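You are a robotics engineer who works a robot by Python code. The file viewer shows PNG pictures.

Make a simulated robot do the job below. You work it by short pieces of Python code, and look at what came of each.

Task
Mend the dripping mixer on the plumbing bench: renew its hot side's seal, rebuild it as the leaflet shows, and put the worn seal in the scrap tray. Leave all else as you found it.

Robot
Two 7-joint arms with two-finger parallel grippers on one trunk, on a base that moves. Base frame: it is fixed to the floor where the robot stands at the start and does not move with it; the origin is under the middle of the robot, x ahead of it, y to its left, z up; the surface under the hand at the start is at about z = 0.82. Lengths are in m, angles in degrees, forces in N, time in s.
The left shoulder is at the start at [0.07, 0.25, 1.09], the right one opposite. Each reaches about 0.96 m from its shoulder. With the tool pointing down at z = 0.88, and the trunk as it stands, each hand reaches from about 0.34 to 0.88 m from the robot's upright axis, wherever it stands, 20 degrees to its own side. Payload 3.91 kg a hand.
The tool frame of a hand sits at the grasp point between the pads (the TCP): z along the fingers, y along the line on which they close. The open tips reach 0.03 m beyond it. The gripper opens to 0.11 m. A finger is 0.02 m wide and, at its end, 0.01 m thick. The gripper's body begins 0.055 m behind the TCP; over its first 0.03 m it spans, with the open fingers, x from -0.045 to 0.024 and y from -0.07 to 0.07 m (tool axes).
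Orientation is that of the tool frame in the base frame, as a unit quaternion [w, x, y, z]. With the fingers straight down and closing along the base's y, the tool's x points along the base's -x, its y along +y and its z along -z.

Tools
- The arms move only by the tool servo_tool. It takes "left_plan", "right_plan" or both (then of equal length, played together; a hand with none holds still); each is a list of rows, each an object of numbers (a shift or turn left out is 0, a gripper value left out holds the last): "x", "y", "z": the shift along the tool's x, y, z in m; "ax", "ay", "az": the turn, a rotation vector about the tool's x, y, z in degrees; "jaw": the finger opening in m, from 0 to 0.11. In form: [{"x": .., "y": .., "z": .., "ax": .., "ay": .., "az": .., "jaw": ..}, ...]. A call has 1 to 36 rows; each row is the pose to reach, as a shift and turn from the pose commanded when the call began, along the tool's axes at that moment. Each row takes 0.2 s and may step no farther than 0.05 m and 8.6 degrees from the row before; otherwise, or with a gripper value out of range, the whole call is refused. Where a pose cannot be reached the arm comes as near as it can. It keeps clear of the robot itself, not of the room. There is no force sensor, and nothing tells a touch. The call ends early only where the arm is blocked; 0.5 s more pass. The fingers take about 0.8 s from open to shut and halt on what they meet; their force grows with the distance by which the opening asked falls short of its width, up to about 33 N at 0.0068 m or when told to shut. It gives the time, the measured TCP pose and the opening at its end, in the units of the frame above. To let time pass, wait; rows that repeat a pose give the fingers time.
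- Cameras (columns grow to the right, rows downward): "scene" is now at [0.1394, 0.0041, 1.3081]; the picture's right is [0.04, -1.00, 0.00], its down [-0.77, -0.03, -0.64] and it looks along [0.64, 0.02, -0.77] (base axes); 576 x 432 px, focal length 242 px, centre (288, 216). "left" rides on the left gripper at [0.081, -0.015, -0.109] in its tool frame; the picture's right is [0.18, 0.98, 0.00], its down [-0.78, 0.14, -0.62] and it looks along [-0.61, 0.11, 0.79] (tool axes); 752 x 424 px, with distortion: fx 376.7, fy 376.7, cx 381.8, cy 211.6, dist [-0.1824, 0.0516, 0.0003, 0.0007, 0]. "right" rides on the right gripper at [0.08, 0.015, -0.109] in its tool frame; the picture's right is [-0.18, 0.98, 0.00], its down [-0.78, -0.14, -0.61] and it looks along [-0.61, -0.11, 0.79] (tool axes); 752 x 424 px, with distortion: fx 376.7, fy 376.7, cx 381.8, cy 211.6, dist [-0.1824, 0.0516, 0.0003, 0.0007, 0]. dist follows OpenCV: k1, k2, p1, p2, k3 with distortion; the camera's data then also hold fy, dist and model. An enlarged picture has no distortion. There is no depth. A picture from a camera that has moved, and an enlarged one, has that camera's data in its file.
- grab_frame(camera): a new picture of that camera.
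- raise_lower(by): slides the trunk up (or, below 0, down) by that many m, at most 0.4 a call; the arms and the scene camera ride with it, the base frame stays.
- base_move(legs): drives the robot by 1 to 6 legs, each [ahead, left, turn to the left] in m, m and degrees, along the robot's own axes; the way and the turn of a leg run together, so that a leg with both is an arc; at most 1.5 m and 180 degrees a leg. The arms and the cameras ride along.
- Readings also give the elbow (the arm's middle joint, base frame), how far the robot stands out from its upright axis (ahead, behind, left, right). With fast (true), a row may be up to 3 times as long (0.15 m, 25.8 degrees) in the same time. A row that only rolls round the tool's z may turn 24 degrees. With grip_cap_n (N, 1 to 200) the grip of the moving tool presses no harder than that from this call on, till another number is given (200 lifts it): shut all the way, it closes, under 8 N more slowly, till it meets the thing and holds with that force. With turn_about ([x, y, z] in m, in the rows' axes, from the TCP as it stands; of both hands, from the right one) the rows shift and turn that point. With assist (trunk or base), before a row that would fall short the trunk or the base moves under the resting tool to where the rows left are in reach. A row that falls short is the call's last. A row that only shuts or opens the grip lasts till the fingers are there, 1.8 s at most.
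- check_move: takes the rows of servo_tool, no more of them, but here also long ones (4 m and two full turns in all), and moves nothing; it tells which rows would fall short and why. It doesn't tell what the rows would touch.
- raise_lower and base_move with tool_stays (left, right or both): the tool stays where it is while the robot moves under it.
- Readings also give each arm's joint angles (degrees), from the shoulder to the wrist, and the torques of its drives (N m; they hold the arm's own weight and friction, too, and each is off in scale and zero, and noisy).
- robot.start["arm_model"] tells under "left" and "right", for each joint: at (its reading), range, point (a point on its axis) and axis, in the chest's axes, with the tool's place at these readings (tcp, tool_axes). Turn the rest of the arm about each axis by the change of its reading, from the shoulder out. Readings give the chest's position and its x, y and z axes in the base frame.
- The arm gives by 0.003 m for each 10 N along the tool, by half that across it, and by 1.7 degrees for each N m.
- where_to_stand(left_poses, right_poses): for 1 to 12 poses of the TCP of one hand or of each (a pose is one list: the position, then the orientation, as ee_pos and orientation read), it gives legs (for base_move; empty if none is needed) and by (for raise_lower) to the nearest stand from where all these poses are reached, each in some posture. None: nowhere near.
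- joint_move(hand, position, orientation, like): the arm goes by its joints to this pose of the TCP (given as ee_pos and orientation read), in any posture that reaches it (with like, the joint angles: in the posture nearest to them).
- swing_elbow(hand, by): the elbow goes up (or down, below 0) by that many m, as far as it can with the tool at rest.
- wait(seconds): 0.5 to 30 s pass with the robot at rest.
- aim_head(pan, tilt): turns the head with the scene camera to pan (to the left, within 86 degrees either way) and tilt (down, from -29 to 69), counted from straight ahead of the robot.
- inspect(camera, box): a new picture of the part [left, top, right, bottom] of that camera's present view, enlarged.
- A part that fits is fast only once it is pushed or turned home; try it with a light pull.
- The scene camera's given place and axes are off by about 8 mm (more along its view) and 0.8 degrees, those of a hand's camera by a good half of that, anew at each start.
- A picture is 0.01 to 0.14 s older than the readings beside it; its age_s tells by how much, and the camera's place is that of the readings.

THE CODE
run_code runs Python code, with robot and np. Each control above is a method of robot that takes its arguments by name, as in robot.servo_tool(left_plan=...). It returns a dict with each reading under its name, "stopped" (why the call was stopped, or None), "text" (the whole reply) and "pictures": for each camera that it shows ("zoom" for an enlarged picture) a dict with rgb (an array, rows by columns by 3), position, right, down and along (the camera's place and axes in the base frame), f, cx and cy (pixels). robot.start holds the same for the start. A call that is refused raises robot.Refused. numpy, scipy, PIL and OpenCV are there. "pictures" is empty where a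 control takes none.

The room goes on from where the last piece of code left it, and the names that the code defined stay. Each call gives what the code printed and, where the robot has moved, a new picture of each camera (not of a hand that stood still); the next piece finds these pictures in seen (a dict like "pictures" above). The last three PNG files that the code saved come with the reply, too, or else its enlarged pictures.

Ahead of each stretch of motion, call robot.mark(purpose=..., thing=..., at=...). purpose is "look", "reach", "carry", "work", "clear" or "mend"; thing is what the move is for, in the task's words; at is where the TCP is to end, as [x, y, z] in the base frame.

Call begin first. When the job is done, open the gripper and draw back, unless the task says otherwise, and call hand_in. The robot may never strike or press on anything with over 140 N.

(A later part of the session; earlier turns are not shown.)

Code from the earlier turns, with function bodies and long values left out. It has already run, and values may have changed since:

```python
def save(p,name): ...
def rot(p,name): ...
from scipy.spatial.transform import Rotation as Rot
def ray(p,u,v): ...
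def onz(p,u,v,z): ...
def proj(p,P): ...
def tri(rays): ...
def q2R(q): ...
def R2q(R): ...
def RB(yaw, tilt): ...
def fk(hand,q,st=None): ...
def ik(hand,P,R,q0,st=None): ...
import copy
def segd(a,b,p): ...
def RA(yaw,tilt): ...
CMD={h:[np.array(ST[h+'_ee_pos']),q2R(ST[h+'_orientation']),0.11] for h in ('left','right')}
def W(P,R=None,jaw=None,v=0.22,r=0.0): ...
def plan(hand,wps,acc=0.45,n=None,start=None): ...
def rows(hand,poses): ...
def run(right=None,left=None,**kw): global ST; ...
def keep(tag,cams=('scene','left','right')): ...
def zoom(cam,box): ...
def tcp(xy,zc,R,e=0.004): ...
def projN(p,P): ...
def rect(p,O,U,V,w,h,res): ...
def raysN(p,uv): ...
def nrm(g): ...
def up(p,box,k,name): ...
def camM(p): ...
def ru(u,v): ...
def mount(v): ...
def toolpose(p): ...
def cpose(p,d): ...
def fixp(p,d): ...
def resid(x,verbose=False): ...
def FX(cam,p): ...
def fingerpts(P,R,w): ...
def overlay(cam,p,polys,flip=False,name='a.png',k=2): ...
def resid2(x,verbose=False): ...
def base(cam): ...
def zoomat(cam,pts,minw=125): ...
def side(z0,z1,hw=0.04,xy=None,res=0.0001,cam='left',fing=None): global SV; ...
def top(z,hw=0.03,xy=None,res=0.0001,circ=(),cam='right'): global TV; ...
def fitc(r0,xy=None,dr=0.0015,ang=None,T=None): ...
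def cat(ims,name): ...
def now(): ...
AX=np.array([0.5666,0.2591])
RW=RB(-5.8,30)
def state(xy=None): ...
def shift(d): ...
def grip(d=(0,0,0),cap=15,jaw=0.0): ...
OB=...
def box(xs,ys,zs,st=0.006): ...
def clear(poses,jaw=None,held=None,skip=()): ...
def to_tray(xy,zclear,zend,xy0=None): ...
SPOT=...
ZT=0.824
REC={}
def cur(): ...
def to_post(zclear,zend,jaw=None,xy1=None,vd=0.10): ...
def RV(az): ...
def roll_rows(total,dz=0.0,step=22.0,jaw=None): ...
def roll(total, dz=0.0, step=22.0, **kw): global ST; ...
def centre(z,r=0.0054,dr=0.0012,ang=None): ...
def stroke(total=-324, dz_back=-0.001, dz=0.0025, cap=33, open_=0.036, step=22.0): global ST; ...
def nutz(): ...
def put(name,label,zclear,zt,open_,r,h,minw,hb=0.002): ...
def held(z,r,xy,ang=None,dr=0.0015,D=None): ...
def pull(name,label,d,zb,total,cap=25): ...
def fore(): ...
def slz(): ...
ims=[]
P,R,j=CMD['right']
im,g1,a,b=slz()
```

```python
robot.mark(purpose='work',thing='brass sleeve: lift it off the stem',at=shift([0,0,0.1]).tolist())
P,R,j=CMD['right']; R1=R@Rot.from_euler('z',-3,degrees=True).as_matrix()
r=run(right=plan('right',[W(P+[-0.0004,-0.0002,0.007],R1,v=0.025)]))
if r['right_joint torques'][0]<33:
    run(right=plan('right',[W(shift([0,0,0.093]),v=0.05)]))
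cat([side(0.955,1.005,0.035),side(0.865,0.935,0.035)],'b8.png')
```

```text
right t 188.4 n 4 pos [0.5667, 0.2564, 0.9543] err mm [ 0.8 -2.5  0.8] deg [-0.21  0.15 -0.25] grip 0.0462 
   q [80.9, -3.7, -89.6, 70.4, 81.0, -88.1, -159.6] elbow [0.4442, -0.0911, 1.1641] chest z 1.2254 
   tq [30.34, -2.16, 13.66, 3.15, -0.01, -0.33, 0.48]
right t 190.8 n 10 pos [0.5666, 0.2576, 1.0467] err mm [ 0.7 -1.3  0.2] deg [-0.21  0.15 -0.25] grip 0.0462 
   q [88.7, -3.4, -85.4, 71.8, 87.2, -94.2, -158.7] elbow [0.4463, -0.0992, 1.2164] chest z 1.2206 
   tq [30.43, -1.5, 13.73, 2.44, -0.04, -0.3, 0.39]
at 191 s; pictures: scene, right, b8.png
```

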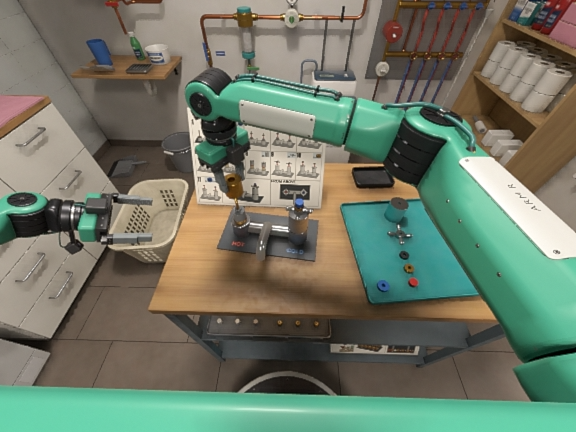

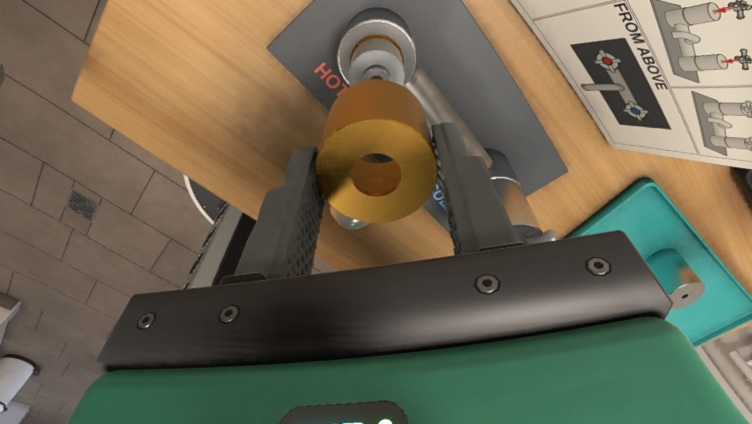

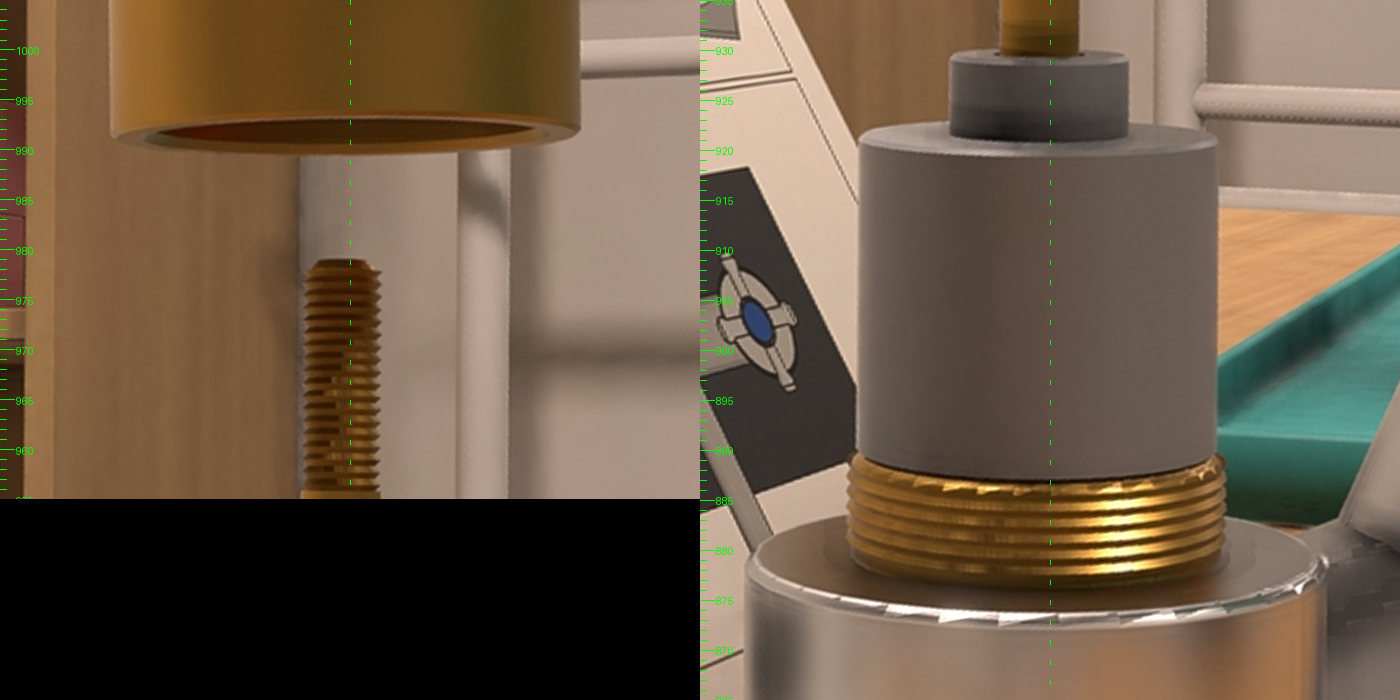

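```python
def clearV(poses,r,dzb):
    best={}; pr=[tuple(CMD['right'])]+list(poses)
    for a,b in zip(pr[:-1],pr[1:]):
        for t in (0.25,0.5,0.75,1):
            P=a[0]*(1-t)+b[0]*t
            for k,cs in OB.items():
                for x,y,rr,zt in cs:
                    best[k]=min(best.get(k,9),np.hypot(max(np.hypot(P[0]-x,P[1]-y)-rr-r,0),max(P[2]-dzb-zt,0)))
    return {k:round(float(v)*1000) for k,v in best.items() if v<0.05}
SLV=copy.deepcopy(CMD['right']); xy0=SLV[0][:2]; xy=np.array(SPOT['sleeve']); mid=xy0+(xy0[1]-0.015)/(xy0[1]-xy[1])*(xy-xy0)
zt=ZT+0.0552
OB['hot']=[(AX[0],AX[1],0.029,0.878),(AX[0],AX[1],0.018,0.921),(AX[0],AX[1],0.009,0.929),(AX[0],AX[1],0.004,0.9785)]
wp=[W([*xy0,1.066],v=0.12,r=0.012),W([*mid,1.066],RV(8),v=0.24,r=0.06),W([*xy,zt+0.05],RV(-5.8),v=0.24,r=0.035),W([*xy,zt],v=0.08)]
pr=plan('right',wp); c1=clear(pr,0.047);c2=clearV(pr,0.0235,0.0554); print(len(pr),c1,c2); ck=robot.check_move(right_plan=rows('right',pr))['text']; print(ck)
assert 'every row' in ck and min(c1.values())>8 and min(c2.values())>8
robot.mark(purpose='carry',thing='brass sleeve to the parts tray',at=[*xy,zt])
r=run(right=pr); assert r['right_grip_width']>0.044
i1=top(0.868,0.035,xy=xy,res=0.00014)
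robot.mark(purpose='clear',thing='brass sleeve',at=[*xy,zt+0.05])
P,R,j=CMD['right']; run(right=[(P,R,0.062)]); i2=top(0.868,0.035,xy=xy,res=0.00014); cat([i1,i2],'b9.png')
REC['sleeve'].update(zt=zt); OB['sleeve']=[(*xy,0.0235,0.868)]
AXC=np.array([0.5662,0.2598]); mid=AXC+(AXC[1]-0.015)/(AXC[1]-xy[1])*(xy-AXC)
wp=[W([*xy,0.945],v=0.14,r=0.025),W(tcp(mid,1.01,RW),RW,0.054,v=0.24,r=0.06),W(tcp(AXC,1.01,RW),v=0.24,r=0.025),W(tcp(AXC,0.900,RW),v=0.10)]
pr=plan('right',wp); c1=clear(pr); print(len(pr),c1); assert min(c1.values())>=6
robot.mark(purpose='reach',thing='grey cartridge',at=tcp(AXC,0.9,RW).tolist())
run(right=pr)
i1,off=held(0.921,0.0178,AX,D=35.7)
cat([side(0.87,0.99,0.05,res=0.00016),top(0.921,0.035,res=0.0001)],'c1.png')
```

```text
16 {'hot': 44, 'handle': 42, 'shroud': 31} {'cold': 27, 'hot': 15, 'shroud': 50}
every row is in reach
right t 194.4 n 16 pos [0.6155, -0.1227, 0.881] err mm [ 0.5 -0.7  1.8] deg [-0.01 -0.23 -0.16] grip 0.0462 
   q [72.4, 40.3, -86.9, 88.0, 76.6, -81.1, -125.8] elbow [0.3528, -0.3844, 1.1334] chest z 1.2292 
   tq [24.78, 1.43, 11.88, 3.51, 0.08, -0.03, 0.44]
right t 195.0 n 1 pos [0.6144, -0.1234, 0.879] err mm [-0.6 -1.4 -0.2] deg [-0.01 -0.11 -0.16] grip 0.0624 
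   q [72.3, 40.3, -87.0, 88.0, 76.5, -81.0, -125.7] elbow [0.3539, -0.383, 1.1359] chest z 1.2278 
   tq [26.82, 2.18, 13.73, 3.64, 0.11, -0.39, 0.38]
19 {'cold': 28, 'spout': 20, 'hot': 8, 'handle': 36, 'shroud': 24, 'sleeve': 8}
right t 199.3 n 19 pos [0.5547, 0.2607, 0.9306] err mm [-1.2 -0.1 -0.4] deg [ 0.02  0.17 -0.01] grip 0.0544 
   q [77.0, -2.7, -95.2, 86.1, 47.4, -88.2, -82.3] elbow [0.436, -0.1013, 1.1361] chest z 1.2284 
   tq [27.6, -2.77, 13.33, 3.59, -0.6, -0.44, 0.46]
part-fingers mm [ 0.88 -1.1 ] dia 35.94 q 0.51 top above corner mm 22.0
at 199 s; pictures: scene, right, b9.png, c1.png
```

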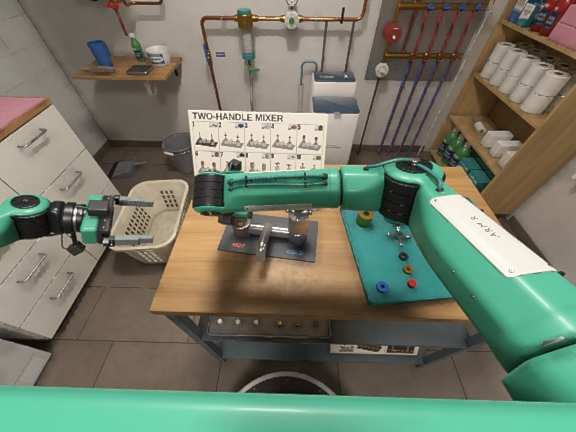

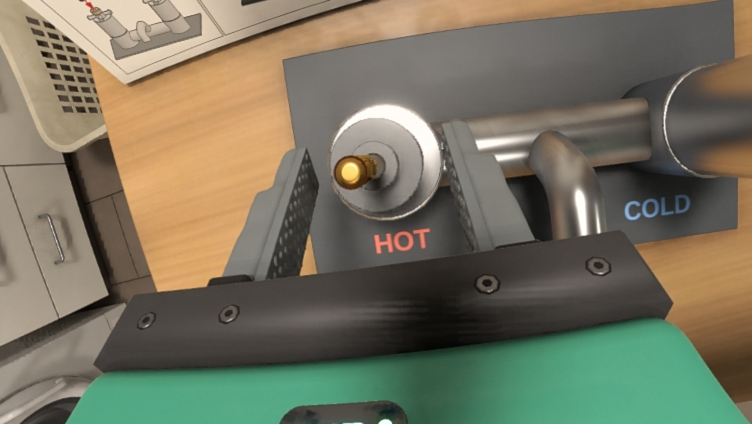

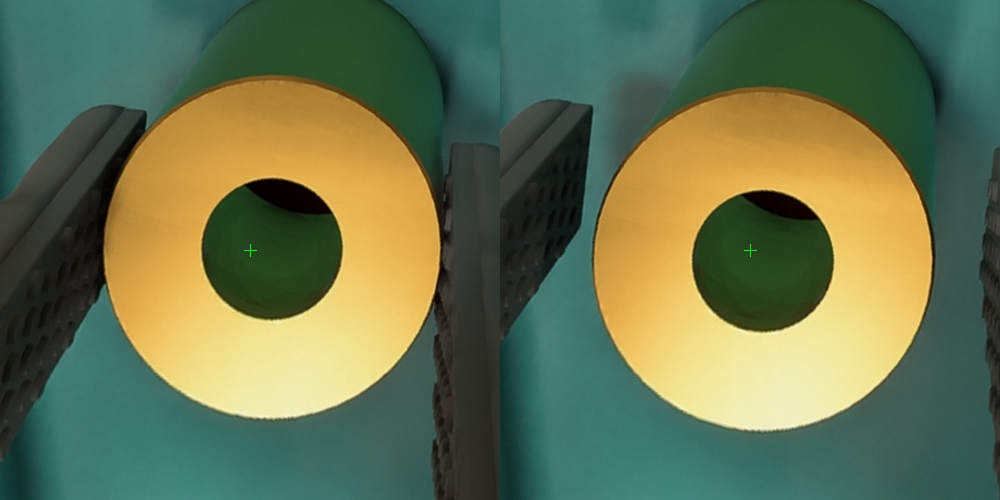

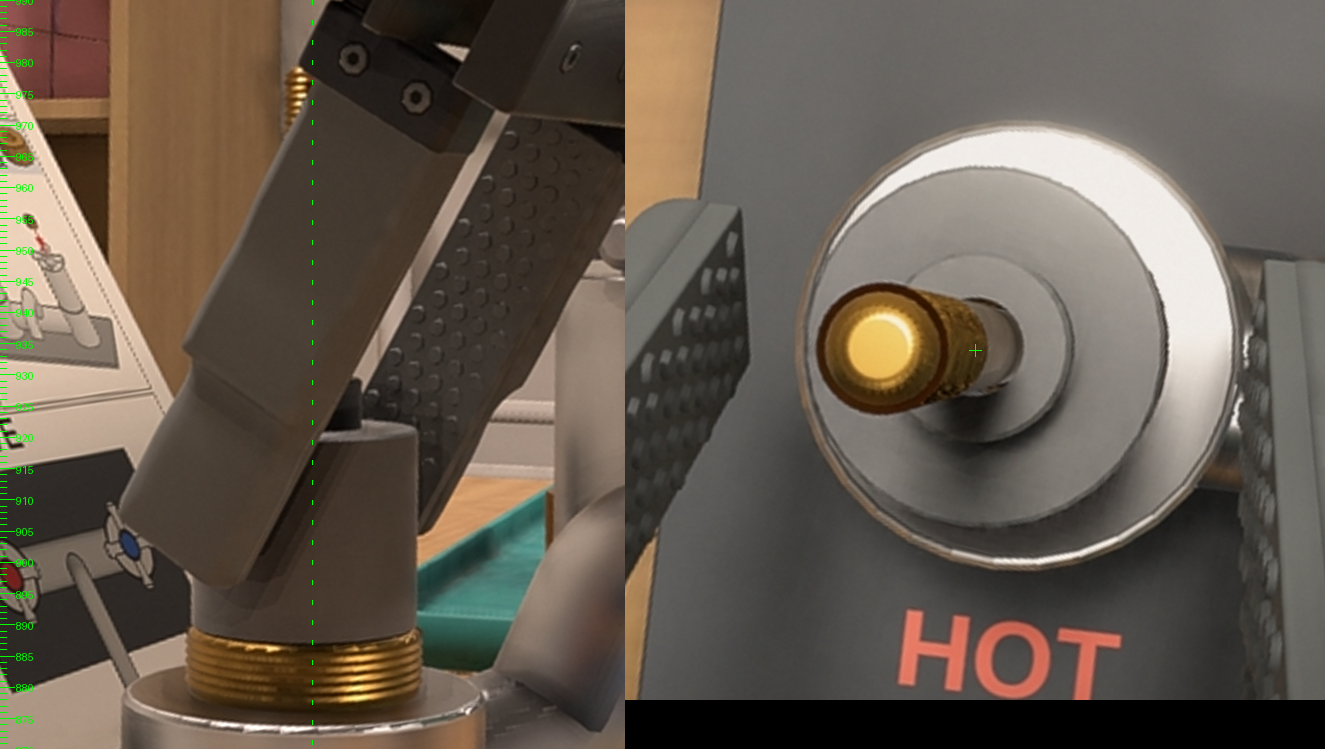

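```python
def pull(name,label,d,zb,total,cap=25):
    robot.mark(purpose='work',thing=label+': slide it off the stem',at=shift([0,0,total]).tolist())
    r0=grip(d,cap=cap); REC[name]=dict(g=cur(),zb=zb); print(cur())
    r=run(right=plan('right',[W(shift([0,0,0.004]),v=0.03)]))
    if r['right_joint torques'][0]-r0['right_joint torques'][0]>3.5: print('HELD'); return False
    run(right=plan('right',[W(shift([0,0,total-0.004]),v=0.05)])); return True
ok=pull('cart','grey cartridge',[0.0006,-0.0009,0],0.889,0.100)
i1,off=held(cur()[2]+0.021,0.0178,AX,D=35.7)
cat([side(0.955,1.005,0.035),side(0.865,0.935,0.035)],'c2.png')
```

```text
right t 200.5 n 2 pos [0.5568, 0.2592, 0.9302] err mm [ 0.3 -0.7 -0.8] deg [-0.2   0.07 -0.07] grip 0.0351 
   q [77.0, -2.7, -95.3, 86.1, 47.2, -88.2, -82.3] elbow [0.4385, -0.1037, 1.1346] chest z 1.2284 
   tq [26.06, -3.39, 13.45, 3.6, -0.16, -0.68, 0.44]
[0.5668 0.2589 0.9   ]
right t 201.0 n 1 pos [0.5567, 0.2582, 0.9352] err mm [ 0.2 -1.7  0.2] deg [-0.2   0.18 -0.07] grip 0.0351 
   q [77.3, -2.7, -95.0, 86.2, 47.7, -88.5, -82.5] elbow [0.4382, -0.1013, 1.1412] chest z 1.2284 
   tq [26.73, -2.49, 13.2, 3.23, -0.51, -0.4, 0.41]
right t 203.7 n 11 pos [0.5573, 0.259, 1.0312] err mm [ 0.8 -0.9  0.2] deg [-0.2   0.18 -0.07] grip 0.0351 
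   q [85.3, -2.3, -88.9, 89.2, 55.4, -94.7, -84.3] elbow [0.4479, -0.1035, 1.1937] chest z 1.2242 
   tq [27.39, -2.16, 13.76, 2.7, -0.5, -0.43, 0.42]
part-fingers mm [-0.36  0.27] dia 35.69 q 0.7 top above corner mm 20.1
at 204 s; pictures: scene, right, c2.png
```

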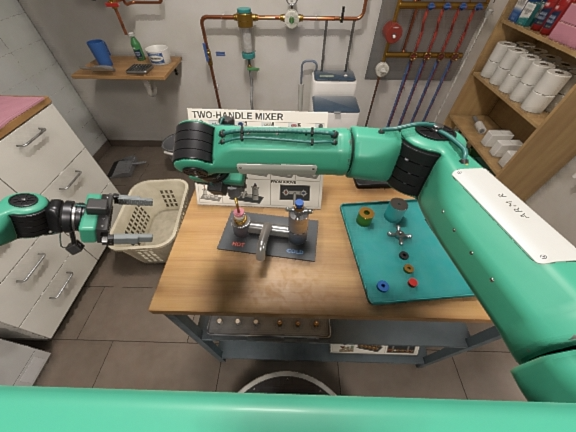

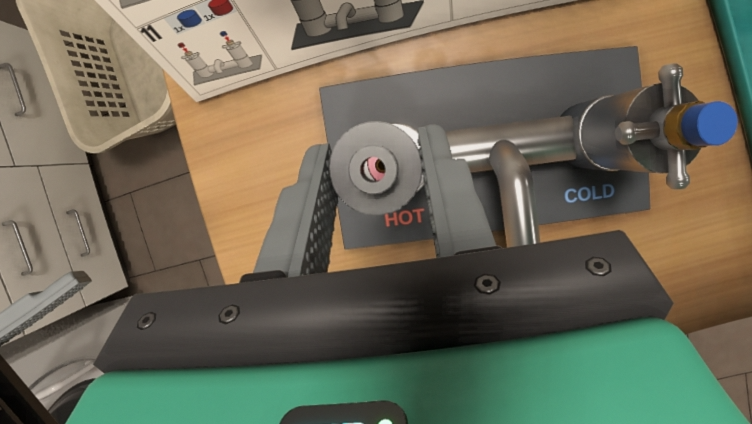

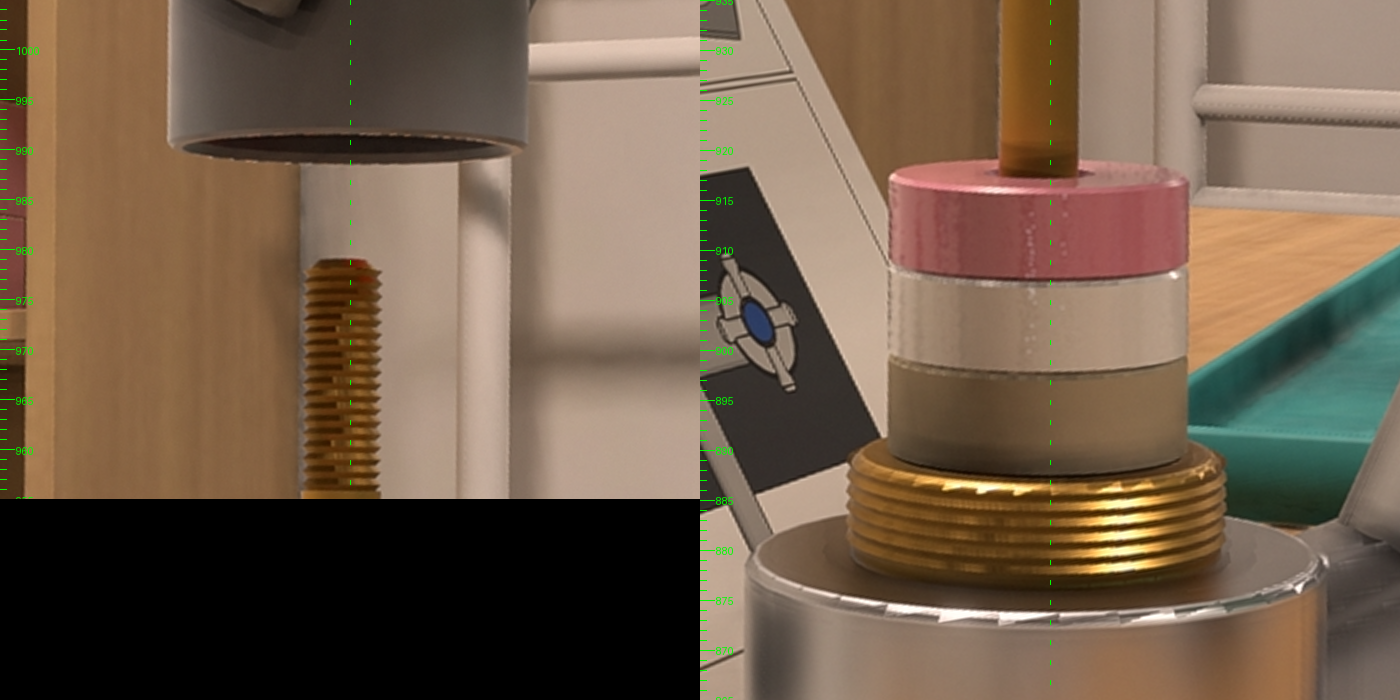

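```python
ZT=0.8245
OB['hot']=[(AX[0],AX[1],0.029,0.878),(AX[0],AX[1],0.019,0.890),(AX[0],AX[1],0.015,0.917),(AX[0],AX[1],0.004,0.9785)]
REC['cart']['zb']=0.8899
i1,i2=put('cart','grey cartridge',1.022,0.8347,0.052,0.018,0.0312,0.033,hb=0.0101); cat([i1,i2],'c3.png'); OB['cart'].append((*SPOT['cart'],0.009,0.864))
AXC=np.array([0.5664,0.2595])
wp=to_post(1.01,0.9095,0.046); pr=plan('right',wp); c1=clear(pr); print(len(pr),c1); assert min(c1.values())>=5
robot.mark(purpose='reach',thing='pink disc',at=tcp(AXC,0.9095,RW).tolist())
run(right=pr)
i1,off=held(0.917,0.015,AX,D=29.8)
cat([side(0.88,0.94,0.035),top(0.917,0.03,res=0.0001)],'p1.png')
```

```text
15 {'cold': 25, 'hot': 27, 'handle': 30, 'sleeve': 18}
right t 207.1 n 15 pos [0.5441, -0.1245, 0.8659] err mm [-0.6 -0.5  0.2] deg [-0.2   0.18 -0.07] grip 0.0351 
   q [68.2, 51.3, -95.8, 115.7, 36.4, -69.8, -96.9] elbow [0.2951, -0.4397, 1.1292] chest z 1.2305 
   tq [21.3, 3.63, 11.87, 4.45, -0.6, -0.24, 0.45]
right t 207.6 n 1 pos [0.544, -0.125, 0.8661] err mm [-0.7 -1.   0.4] deg [-0.2   0.18 -0.07] grip 0.0522 
   q [68.3, 51.4, -95.8, 115.8, 36.5, -69.8, -97.0] elbow [0.2974, -0.441, 1.1312] chest z 1.2304 
   tq [21.82, 2.97, 12.21, 4.33, -0.56, -0.23, 0.43]
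18 {'cold': 21, 'spout': 28, 'hot': 8, 'handle': 22, 'sleeve': 26, 'cart': 8}
right t 211.7 n 18 pos [0.556, 0.2604, 0.9412] err mm [-0.1 -0.1  0.7] deg [-0.17  0.07 -0.18] grip 0.0461 
   q [76.7, -2.5, -93.5, 86.6, 47.0, -89.8, -83.1] elbow [0.4375, -0.1034, 1.1348] chest z 1.2291 
   tq [26.54, -2.54, 12.95, 3.44, -0.71, -0.48, 0.45]
part-fingers mm [0.19 0.31] dia 30.18 q 0.62 top above corner mm 9.4
at 212 s; pictures: scene, right, c3.png, p1.png
```

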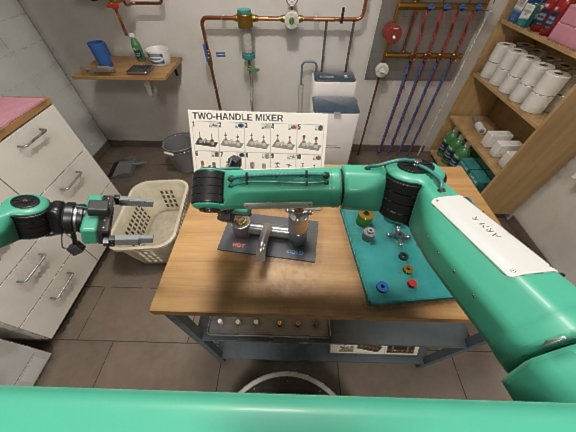

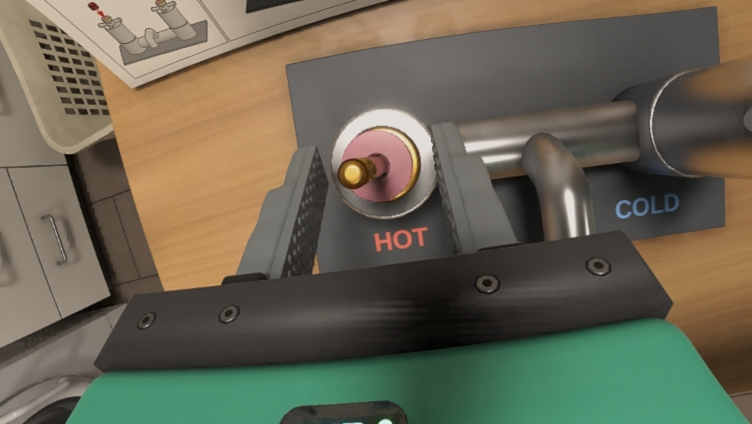

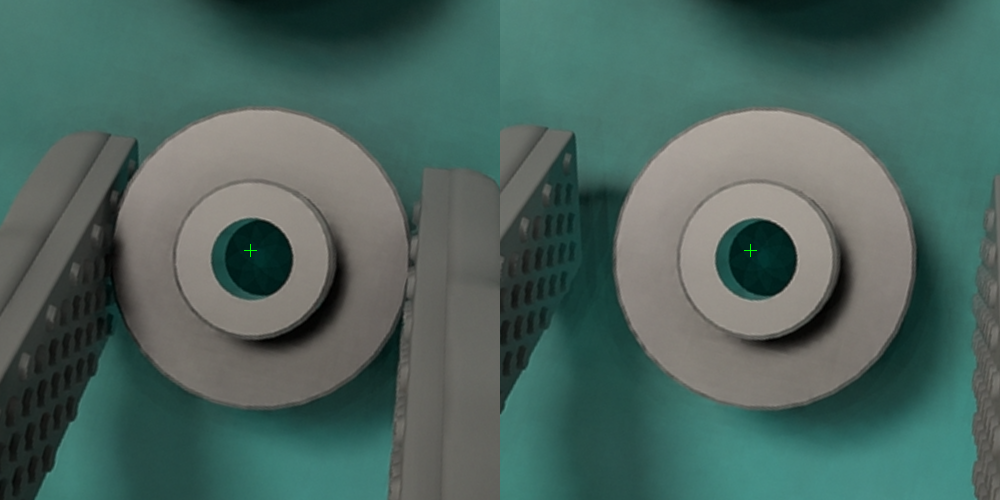

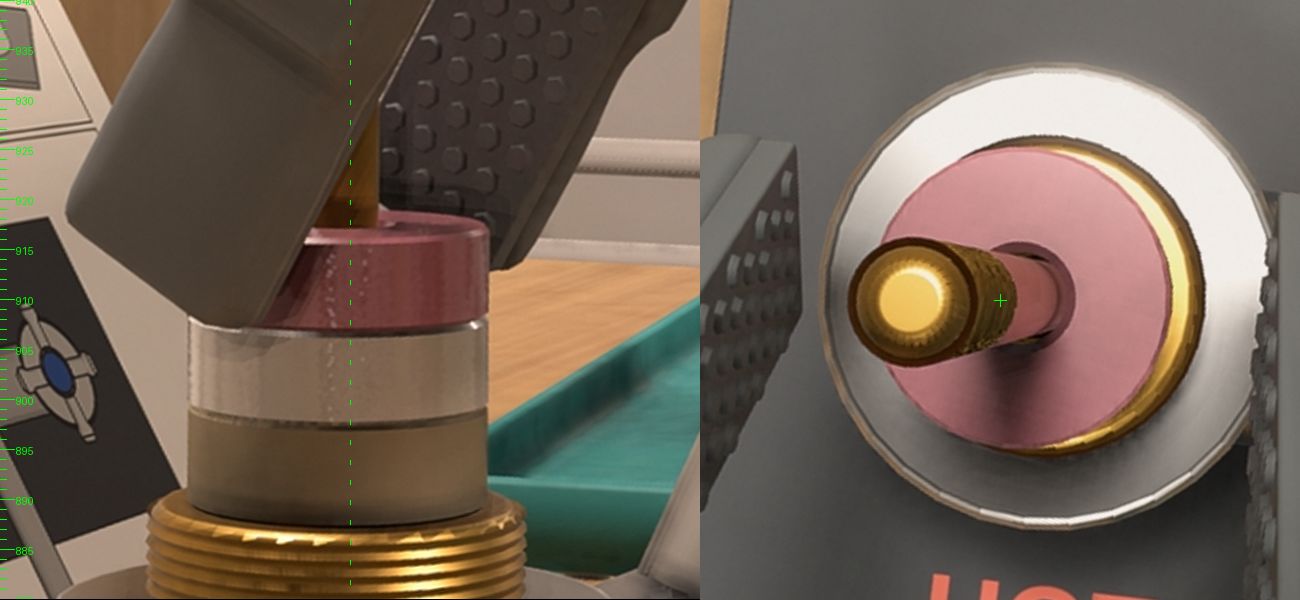

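```python
ok=pull('pink','pink disc',[0.0002,0.0003,-0.0006],0.9081,0.081,cap=20)
i1,off=held(cur()[2]+0.008,0.015,AX,D=29.8)
cat([side(0.955,1.005,0.035),side(0.865,0.935,0.035)],'p2.png')
```

```text
right t 212.8 n 2 pos [0.5564, 0.2592, 0.9421] err mm [ 0.1 -1.6  2.2] deg [-0.3  0.3 -0.1] grip 0.0289 
   q [76.7, -2.6, -93.4, 86.3, 47.2, -89.8, -83.4] elbow [0.4384, -0.1009, 1.1355] chest z 1.2291 
   tq [27.21, -2.96, 12.81, 3.55, -0.54, -0.46, 0.46]
[0.5666 0.2598 0.9089]
right t 213.4 n 1 pos [0.5562, 0.26, 0.9446] err mm [-0.1 -0.8  0.7] deg [-0.3  0.3 -0.1] grip 0.0289 
   q [77.0, -2.6, -93.2, 86.5, 47.4, -90.1, -83.4] elbow [0.4406, -0.1048, 1.1365] chest z 1.2291 
   tq [27.52, -2.42, 13.68, 3.59, -0.61, -0.53, 0.4]
right t 215.7 n 9 pos [0.5579, 0.2589, 1.0215] err mm [ 1.6 -1.9  0.6] deg [-0.3  0.3 -0.1] grip 0.0289 
   q [82.6, -2.4, -88.4, 88.7, 52.8, -95.0, -85.0] elbow [0.4451, -0.1049, 1.1798] chest z 1.2295 
   tq [27.33, -2.46, 13.78, 2.78, -0.69, -0.38, 0.43]
part-fingers mm [-0.34  0.18] dia 30.06 q 0.56 top above corner mm 8.7
at 216 s; pictures: scene, right, p2.png
```

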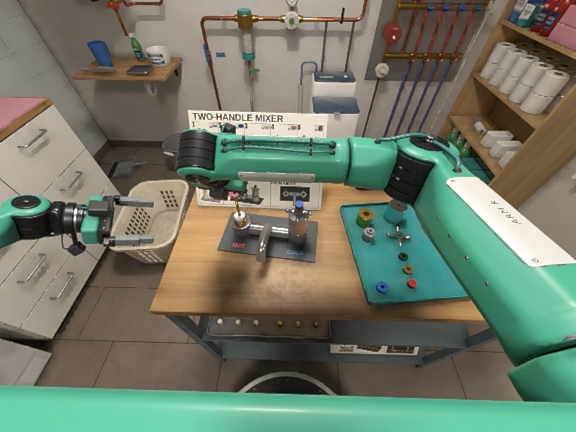

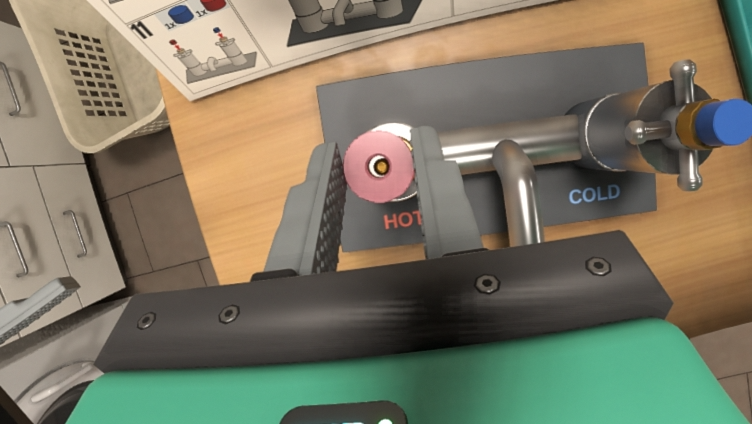

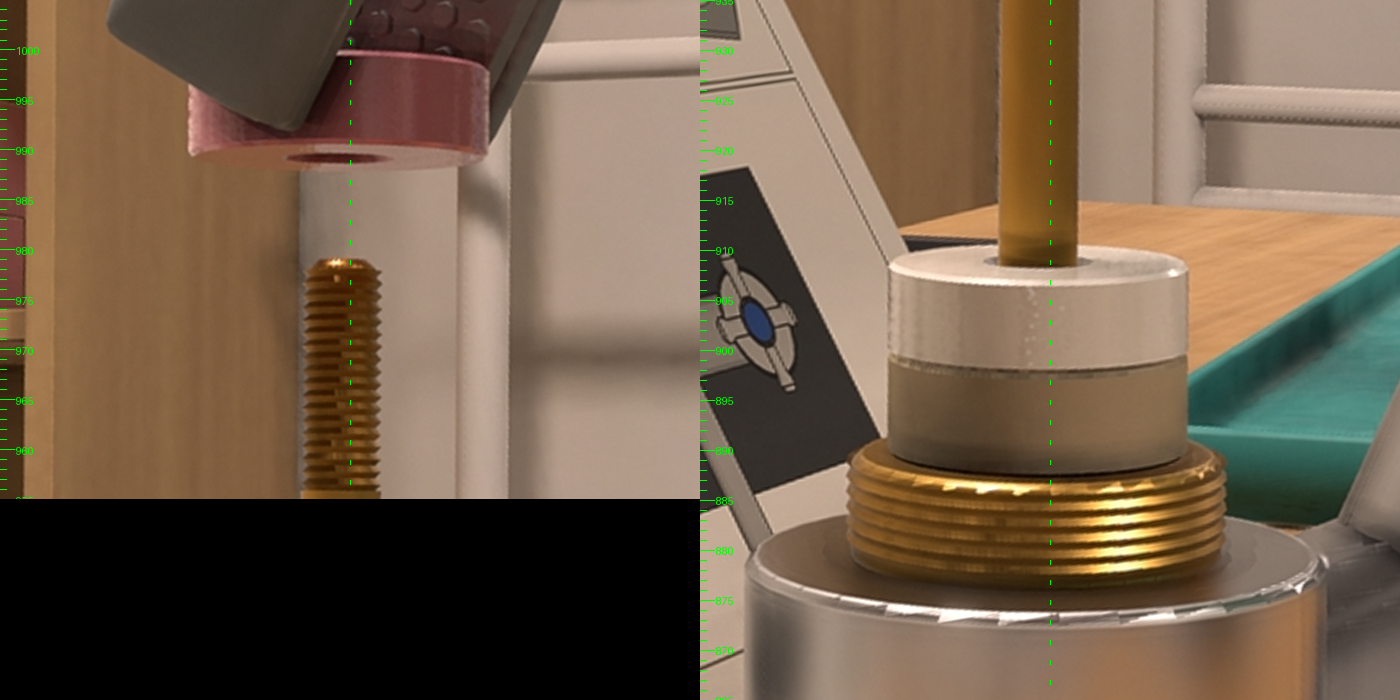

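```python
OB['hot'][2]=(AX[0],AX[1],0.015,0.908)
i1,i2=put('pink','pink disc',1.012,0.8256,0.046,0.015,0.009,0.027); cat([i1,i2],'p3.png')
AXC=np.array([0.5666,0.2597])
wp=to_post(1.01,0.9000,0.046); pr=plan('right',wp); c1=clear(pr); print(len(pr),c1); assert min(c1.values())>=5
robot.mark(purpose='reach',thing='white disc',at=tcp(AXC,0.9,RW).tolist())
run(right=pr)
i1,off=held(0.908,0.015,AX,D=29.9)
cat([side(0.88,0.94,0.035),top(0.908,0.03,res=0.0001)],'w1.png')
```

```text
15 {'cold': 25, 'hot': 17, 'cap': 45, 'new': 49, 'handle': 44, 'ring': 44, 'cart': 22}
right t 219.6 n 15 pos [0.4896, -0.1289, 0.857] err mm [-0.1  0.1  0.4] deg [-0.31  0.08 -0.1 ] grip 0.0289 
   q [65.1, 54.8, -97.7, 123.4, 30.6, -72.0, -92.0] elbow [0.274, -0.4555, 1.126] chest z 1.232 
   tq [17.44, 2.86, 10.21, 4.46, -0.44, -0.22, 0.47]
right t 220.2 n 1 pos [0.4904, -0.1291, 0.8563] err mm [ 0.7 -0.1 -0.3] deg [ 0.28  0.27 -0.06] grip 0.0461 
   q [65.0, 54.9, -97.6, 123.2, 30.8, -71.5, -92.0] elbow [0.2756, -0.4561, 1.1226] chest z 1.232 
   tq [18.45, 3.86, 11.26, 4.61, -0.63, -0.21, 0.46]
19 {'cold': 24, 'spout': 24, 'hot': 7, 'cap': 47, 'nut': 45, 'handle': 38, 'ring': 38, 'cart': 25, 'pink': 8}
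right t 224.5 n 19 pos [0.5559, 0.2596, 0.9302] err mm [-0.4 -1.1 -0.8] deg [ 0.28  0.27 -0.06] grip 0.0461 
   q [75.7, -2.6, -93.8, 85.9, 46.1, -88.8, -83.2] elbow [0.4353, -0.1035, 1.1305] chest z 1.2293 
   tq [26.81, -3.04, 12.81, 3.6, -0.73, -0.32, 0.46]
part-fingers mm [-0.5  -0.71] dia 30.7 q 0.43 top above corner mm 11.3
at 224 s; pictures: scene, right, p3.png, w1.png
```

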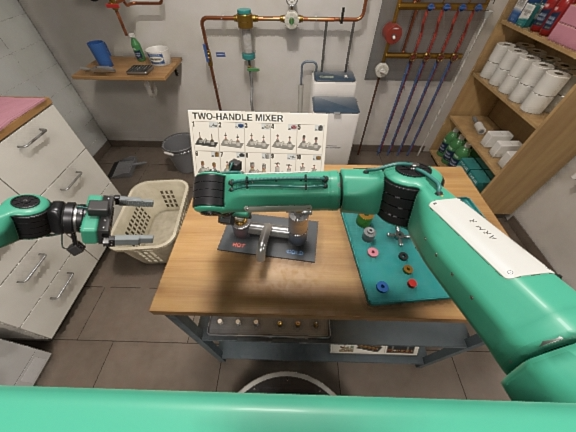

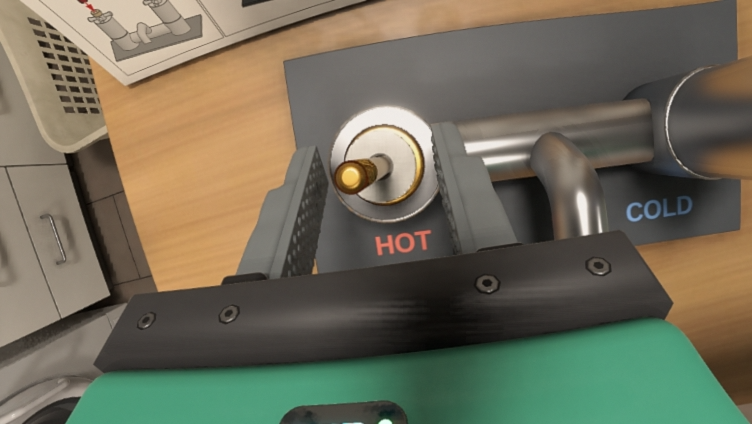

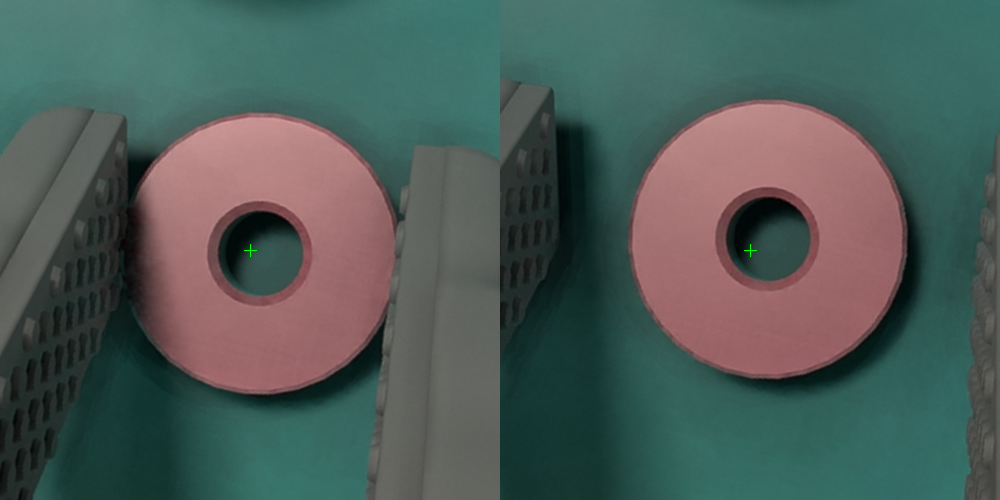

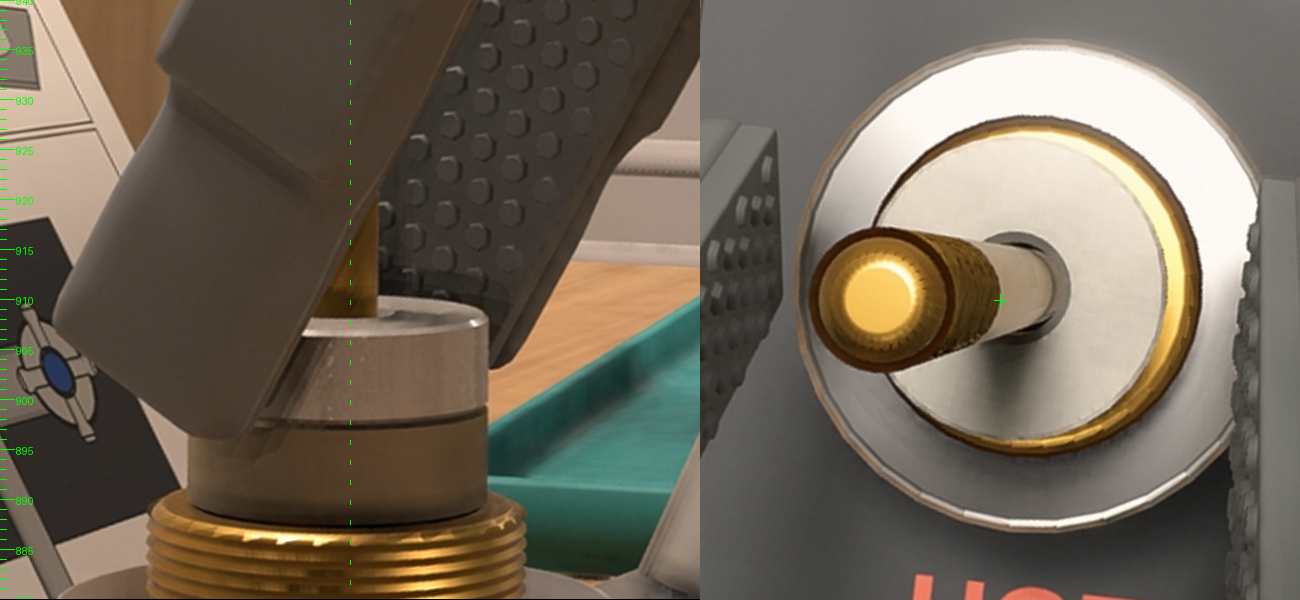

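```python
ok=pull('white','white disc',[-0.0004,-0.0006,0.0006],0.8991,0.09,cap=20)
i1,off=held(cur()[2]+0.008,0.015,AX,D=29.9)
cat([side(0.955,1.005,0.035),side(0.865,0.935,0.035)],'w2.png')
```

```text
right t 225.9 n 2 pos [0.556, 0.2608, 0.9307] err mm [ 0.1  0.7 -0.9] deg [0.13 0.17 0.02] grip 0.0284 
   q [75.8, -2.6, -93.8, 86.0, 46.2, -89.0, -83.2] elbow [0.4366, -0.1016, 1.1302] chest z 1.2293 
   tq [26.09, -3.45, 12.57, 4.14, -0.27, -0.44, 0.46]
[0.5662 0.2591 0.9006]
right t 226.5 n 1 pos [0.5566, 0.2618, 0.9339] err mm [ 0.7  1.7 -1.7] deg [0.14 0.28 0.02] grip 0.0284 
   q [76.0, -2.6, -93.5, 86.1, 46.5, -89.3, -83.4] elbow [0.4366, -0.0998, 1.1308] chest z 1.2293 
   tq [27.01, -3.06, 13.41, 3.45, -0.64, -0.41, 0.44]
right t 228.9 n 10 pos [0.5575, 0.2602, 1.0216] err mm [1.6 0.1 0. ] deg [-0.    0.29  0.1 ] grip 0.0284 
   q [82.7, -2.3, -88.1, 89.0, 53.0, -95.0, -84.9] elbow [0.4465, -0.1041, 1.1798] chest z 1.2294 
   tq [27.32, -2.25, 13.67, 3.13, -0.62, -0.44, 0.44]
part-fingers mm [-0.59 -0.27] dia 30.3 q 0.61 top above corner mm 9.4
at 229 s; pictures: scene, right, w2.png
```

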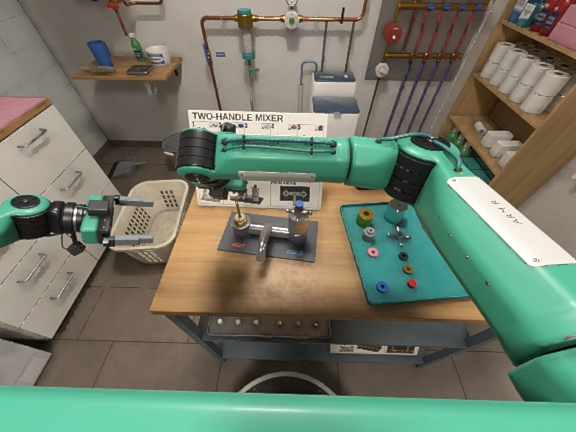

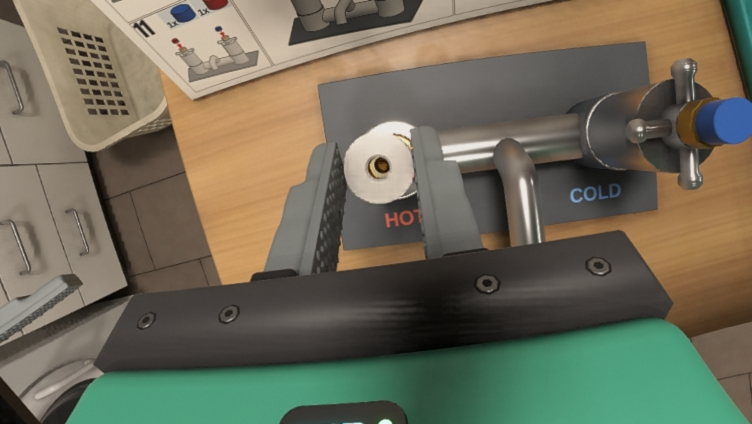

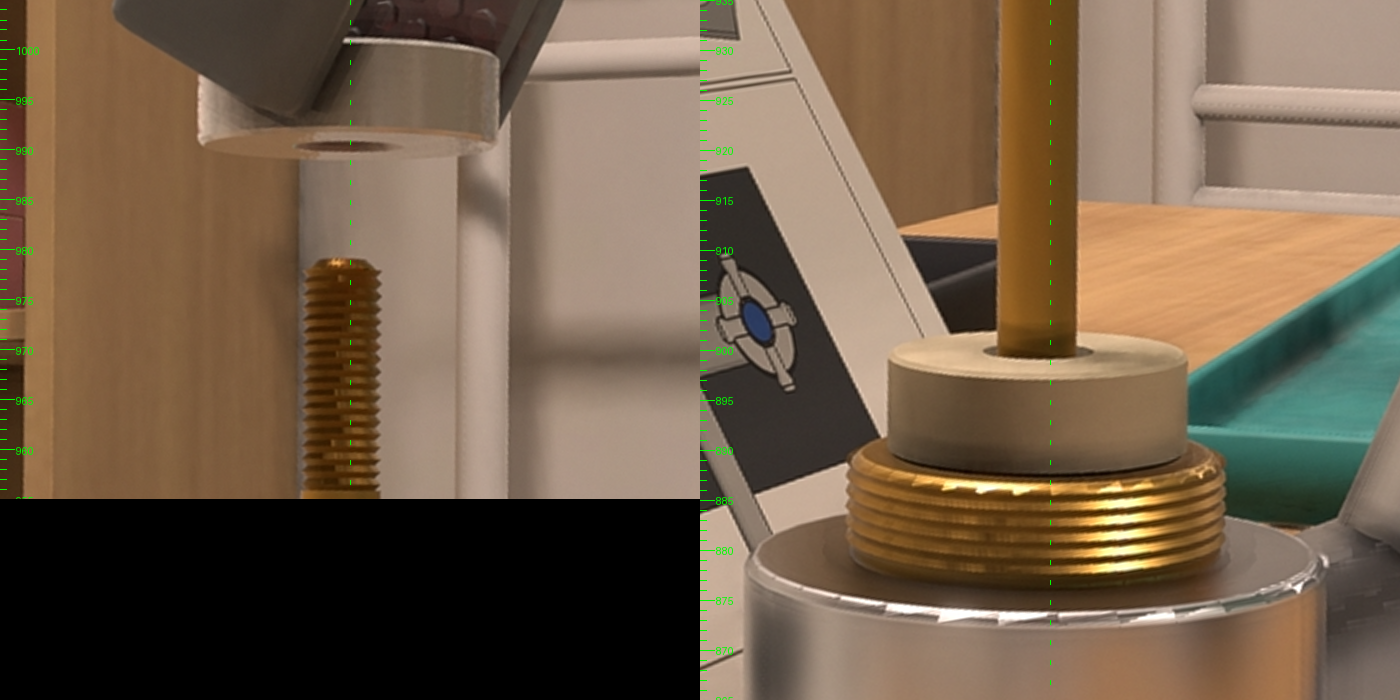

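```python
OB['hot'][2]=(AX[0],AX[1],0.015,0.899)
i1,i2=put('white','white disc',1.012,0.8254,0.046,0.015,0.009,0.027); cat([i1,i2],'w3.png')
AXC=np.array([0.5664,0.2594])
wp=to_post(1.01,0.8920,0.046); pr=plan('right',wp); c1=clear(pr); print(len(pr),c1); assert min(c1.values())>=3
robot.mark(purpose='reach',thing='worn seal',at=tcp(AXC,0.892,RW).tolist())
run(right=pr)
i1,off=held(0.899,0.015,AX,D=29.9)
cat([side(0.875,0.935,0.035),top(0.899,0.03,res=0.0001)],'o1.png')
```

```text
15 {'cold': 26, 'hot': 18, 'cap': 45, 'new': 26, 'nut': 40, 'ring': 48, 'pink': 20}
right t 232.3 n 15 pos [0.4389, -0.1351, 0.8566] err mm [-0.8 -1.1  0.2] deg [0.13 0.17 0.02] grip 0.0284 
   q [63.9, 58.4, -100.2, 130.9, 26.6, -74.3, -88.0] elbow [0.2516, -0.468, 1.1263] chest z 1.227 
   tq [15.48, 4.72, 9.24, 4.84, -0.34, -0.44, 0.44]
right t 232.9 n 1 pos [0.4387, -0.1341, 0.856] err mm [-1.  -0.1 -0.4] deg [-0.    0.29  0.1 ] grip 0.0456 
   q [63.8, 58.5, -100.3, 130.9, 26.6, -74.3, -88.0] elbow [0.2521, -0.4696, 1.1263] chest z 1.2269 
   tq [16.74, 4.34, 10.19, 4.98, -0.6, -0.25, 0.44]
19 {'cold': 29, 'spout': 23, 'hot': 5, 'cap': 39, 'new': 32, 'nut': 34, 'ring': 42, 'pink': 24, 'white': 8}
right t 237.5 n 19 pos [0.5567, 0.2596, 0.9243] err mm [ 0.6 -0.8  1.3] deg [-0.1  -0.04 -0.04] grip 0.0456 
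   q [74.9, -2.8, -94.5, 85.3, 45.2, -88.4, -83.0] elbow [0.4348, -0.1007, 1.129] chest z 1.2295 
   tq [27.42, -3.0, 13.28, 3.73, -0.51, -0.44, 0.45]
part-fingers mm [-0.87 -0.3 ] dia 31.77 q 0.44 top above corner mm 16.7
at 238 s; pictures: scene, right, w3.png, o1.png
```

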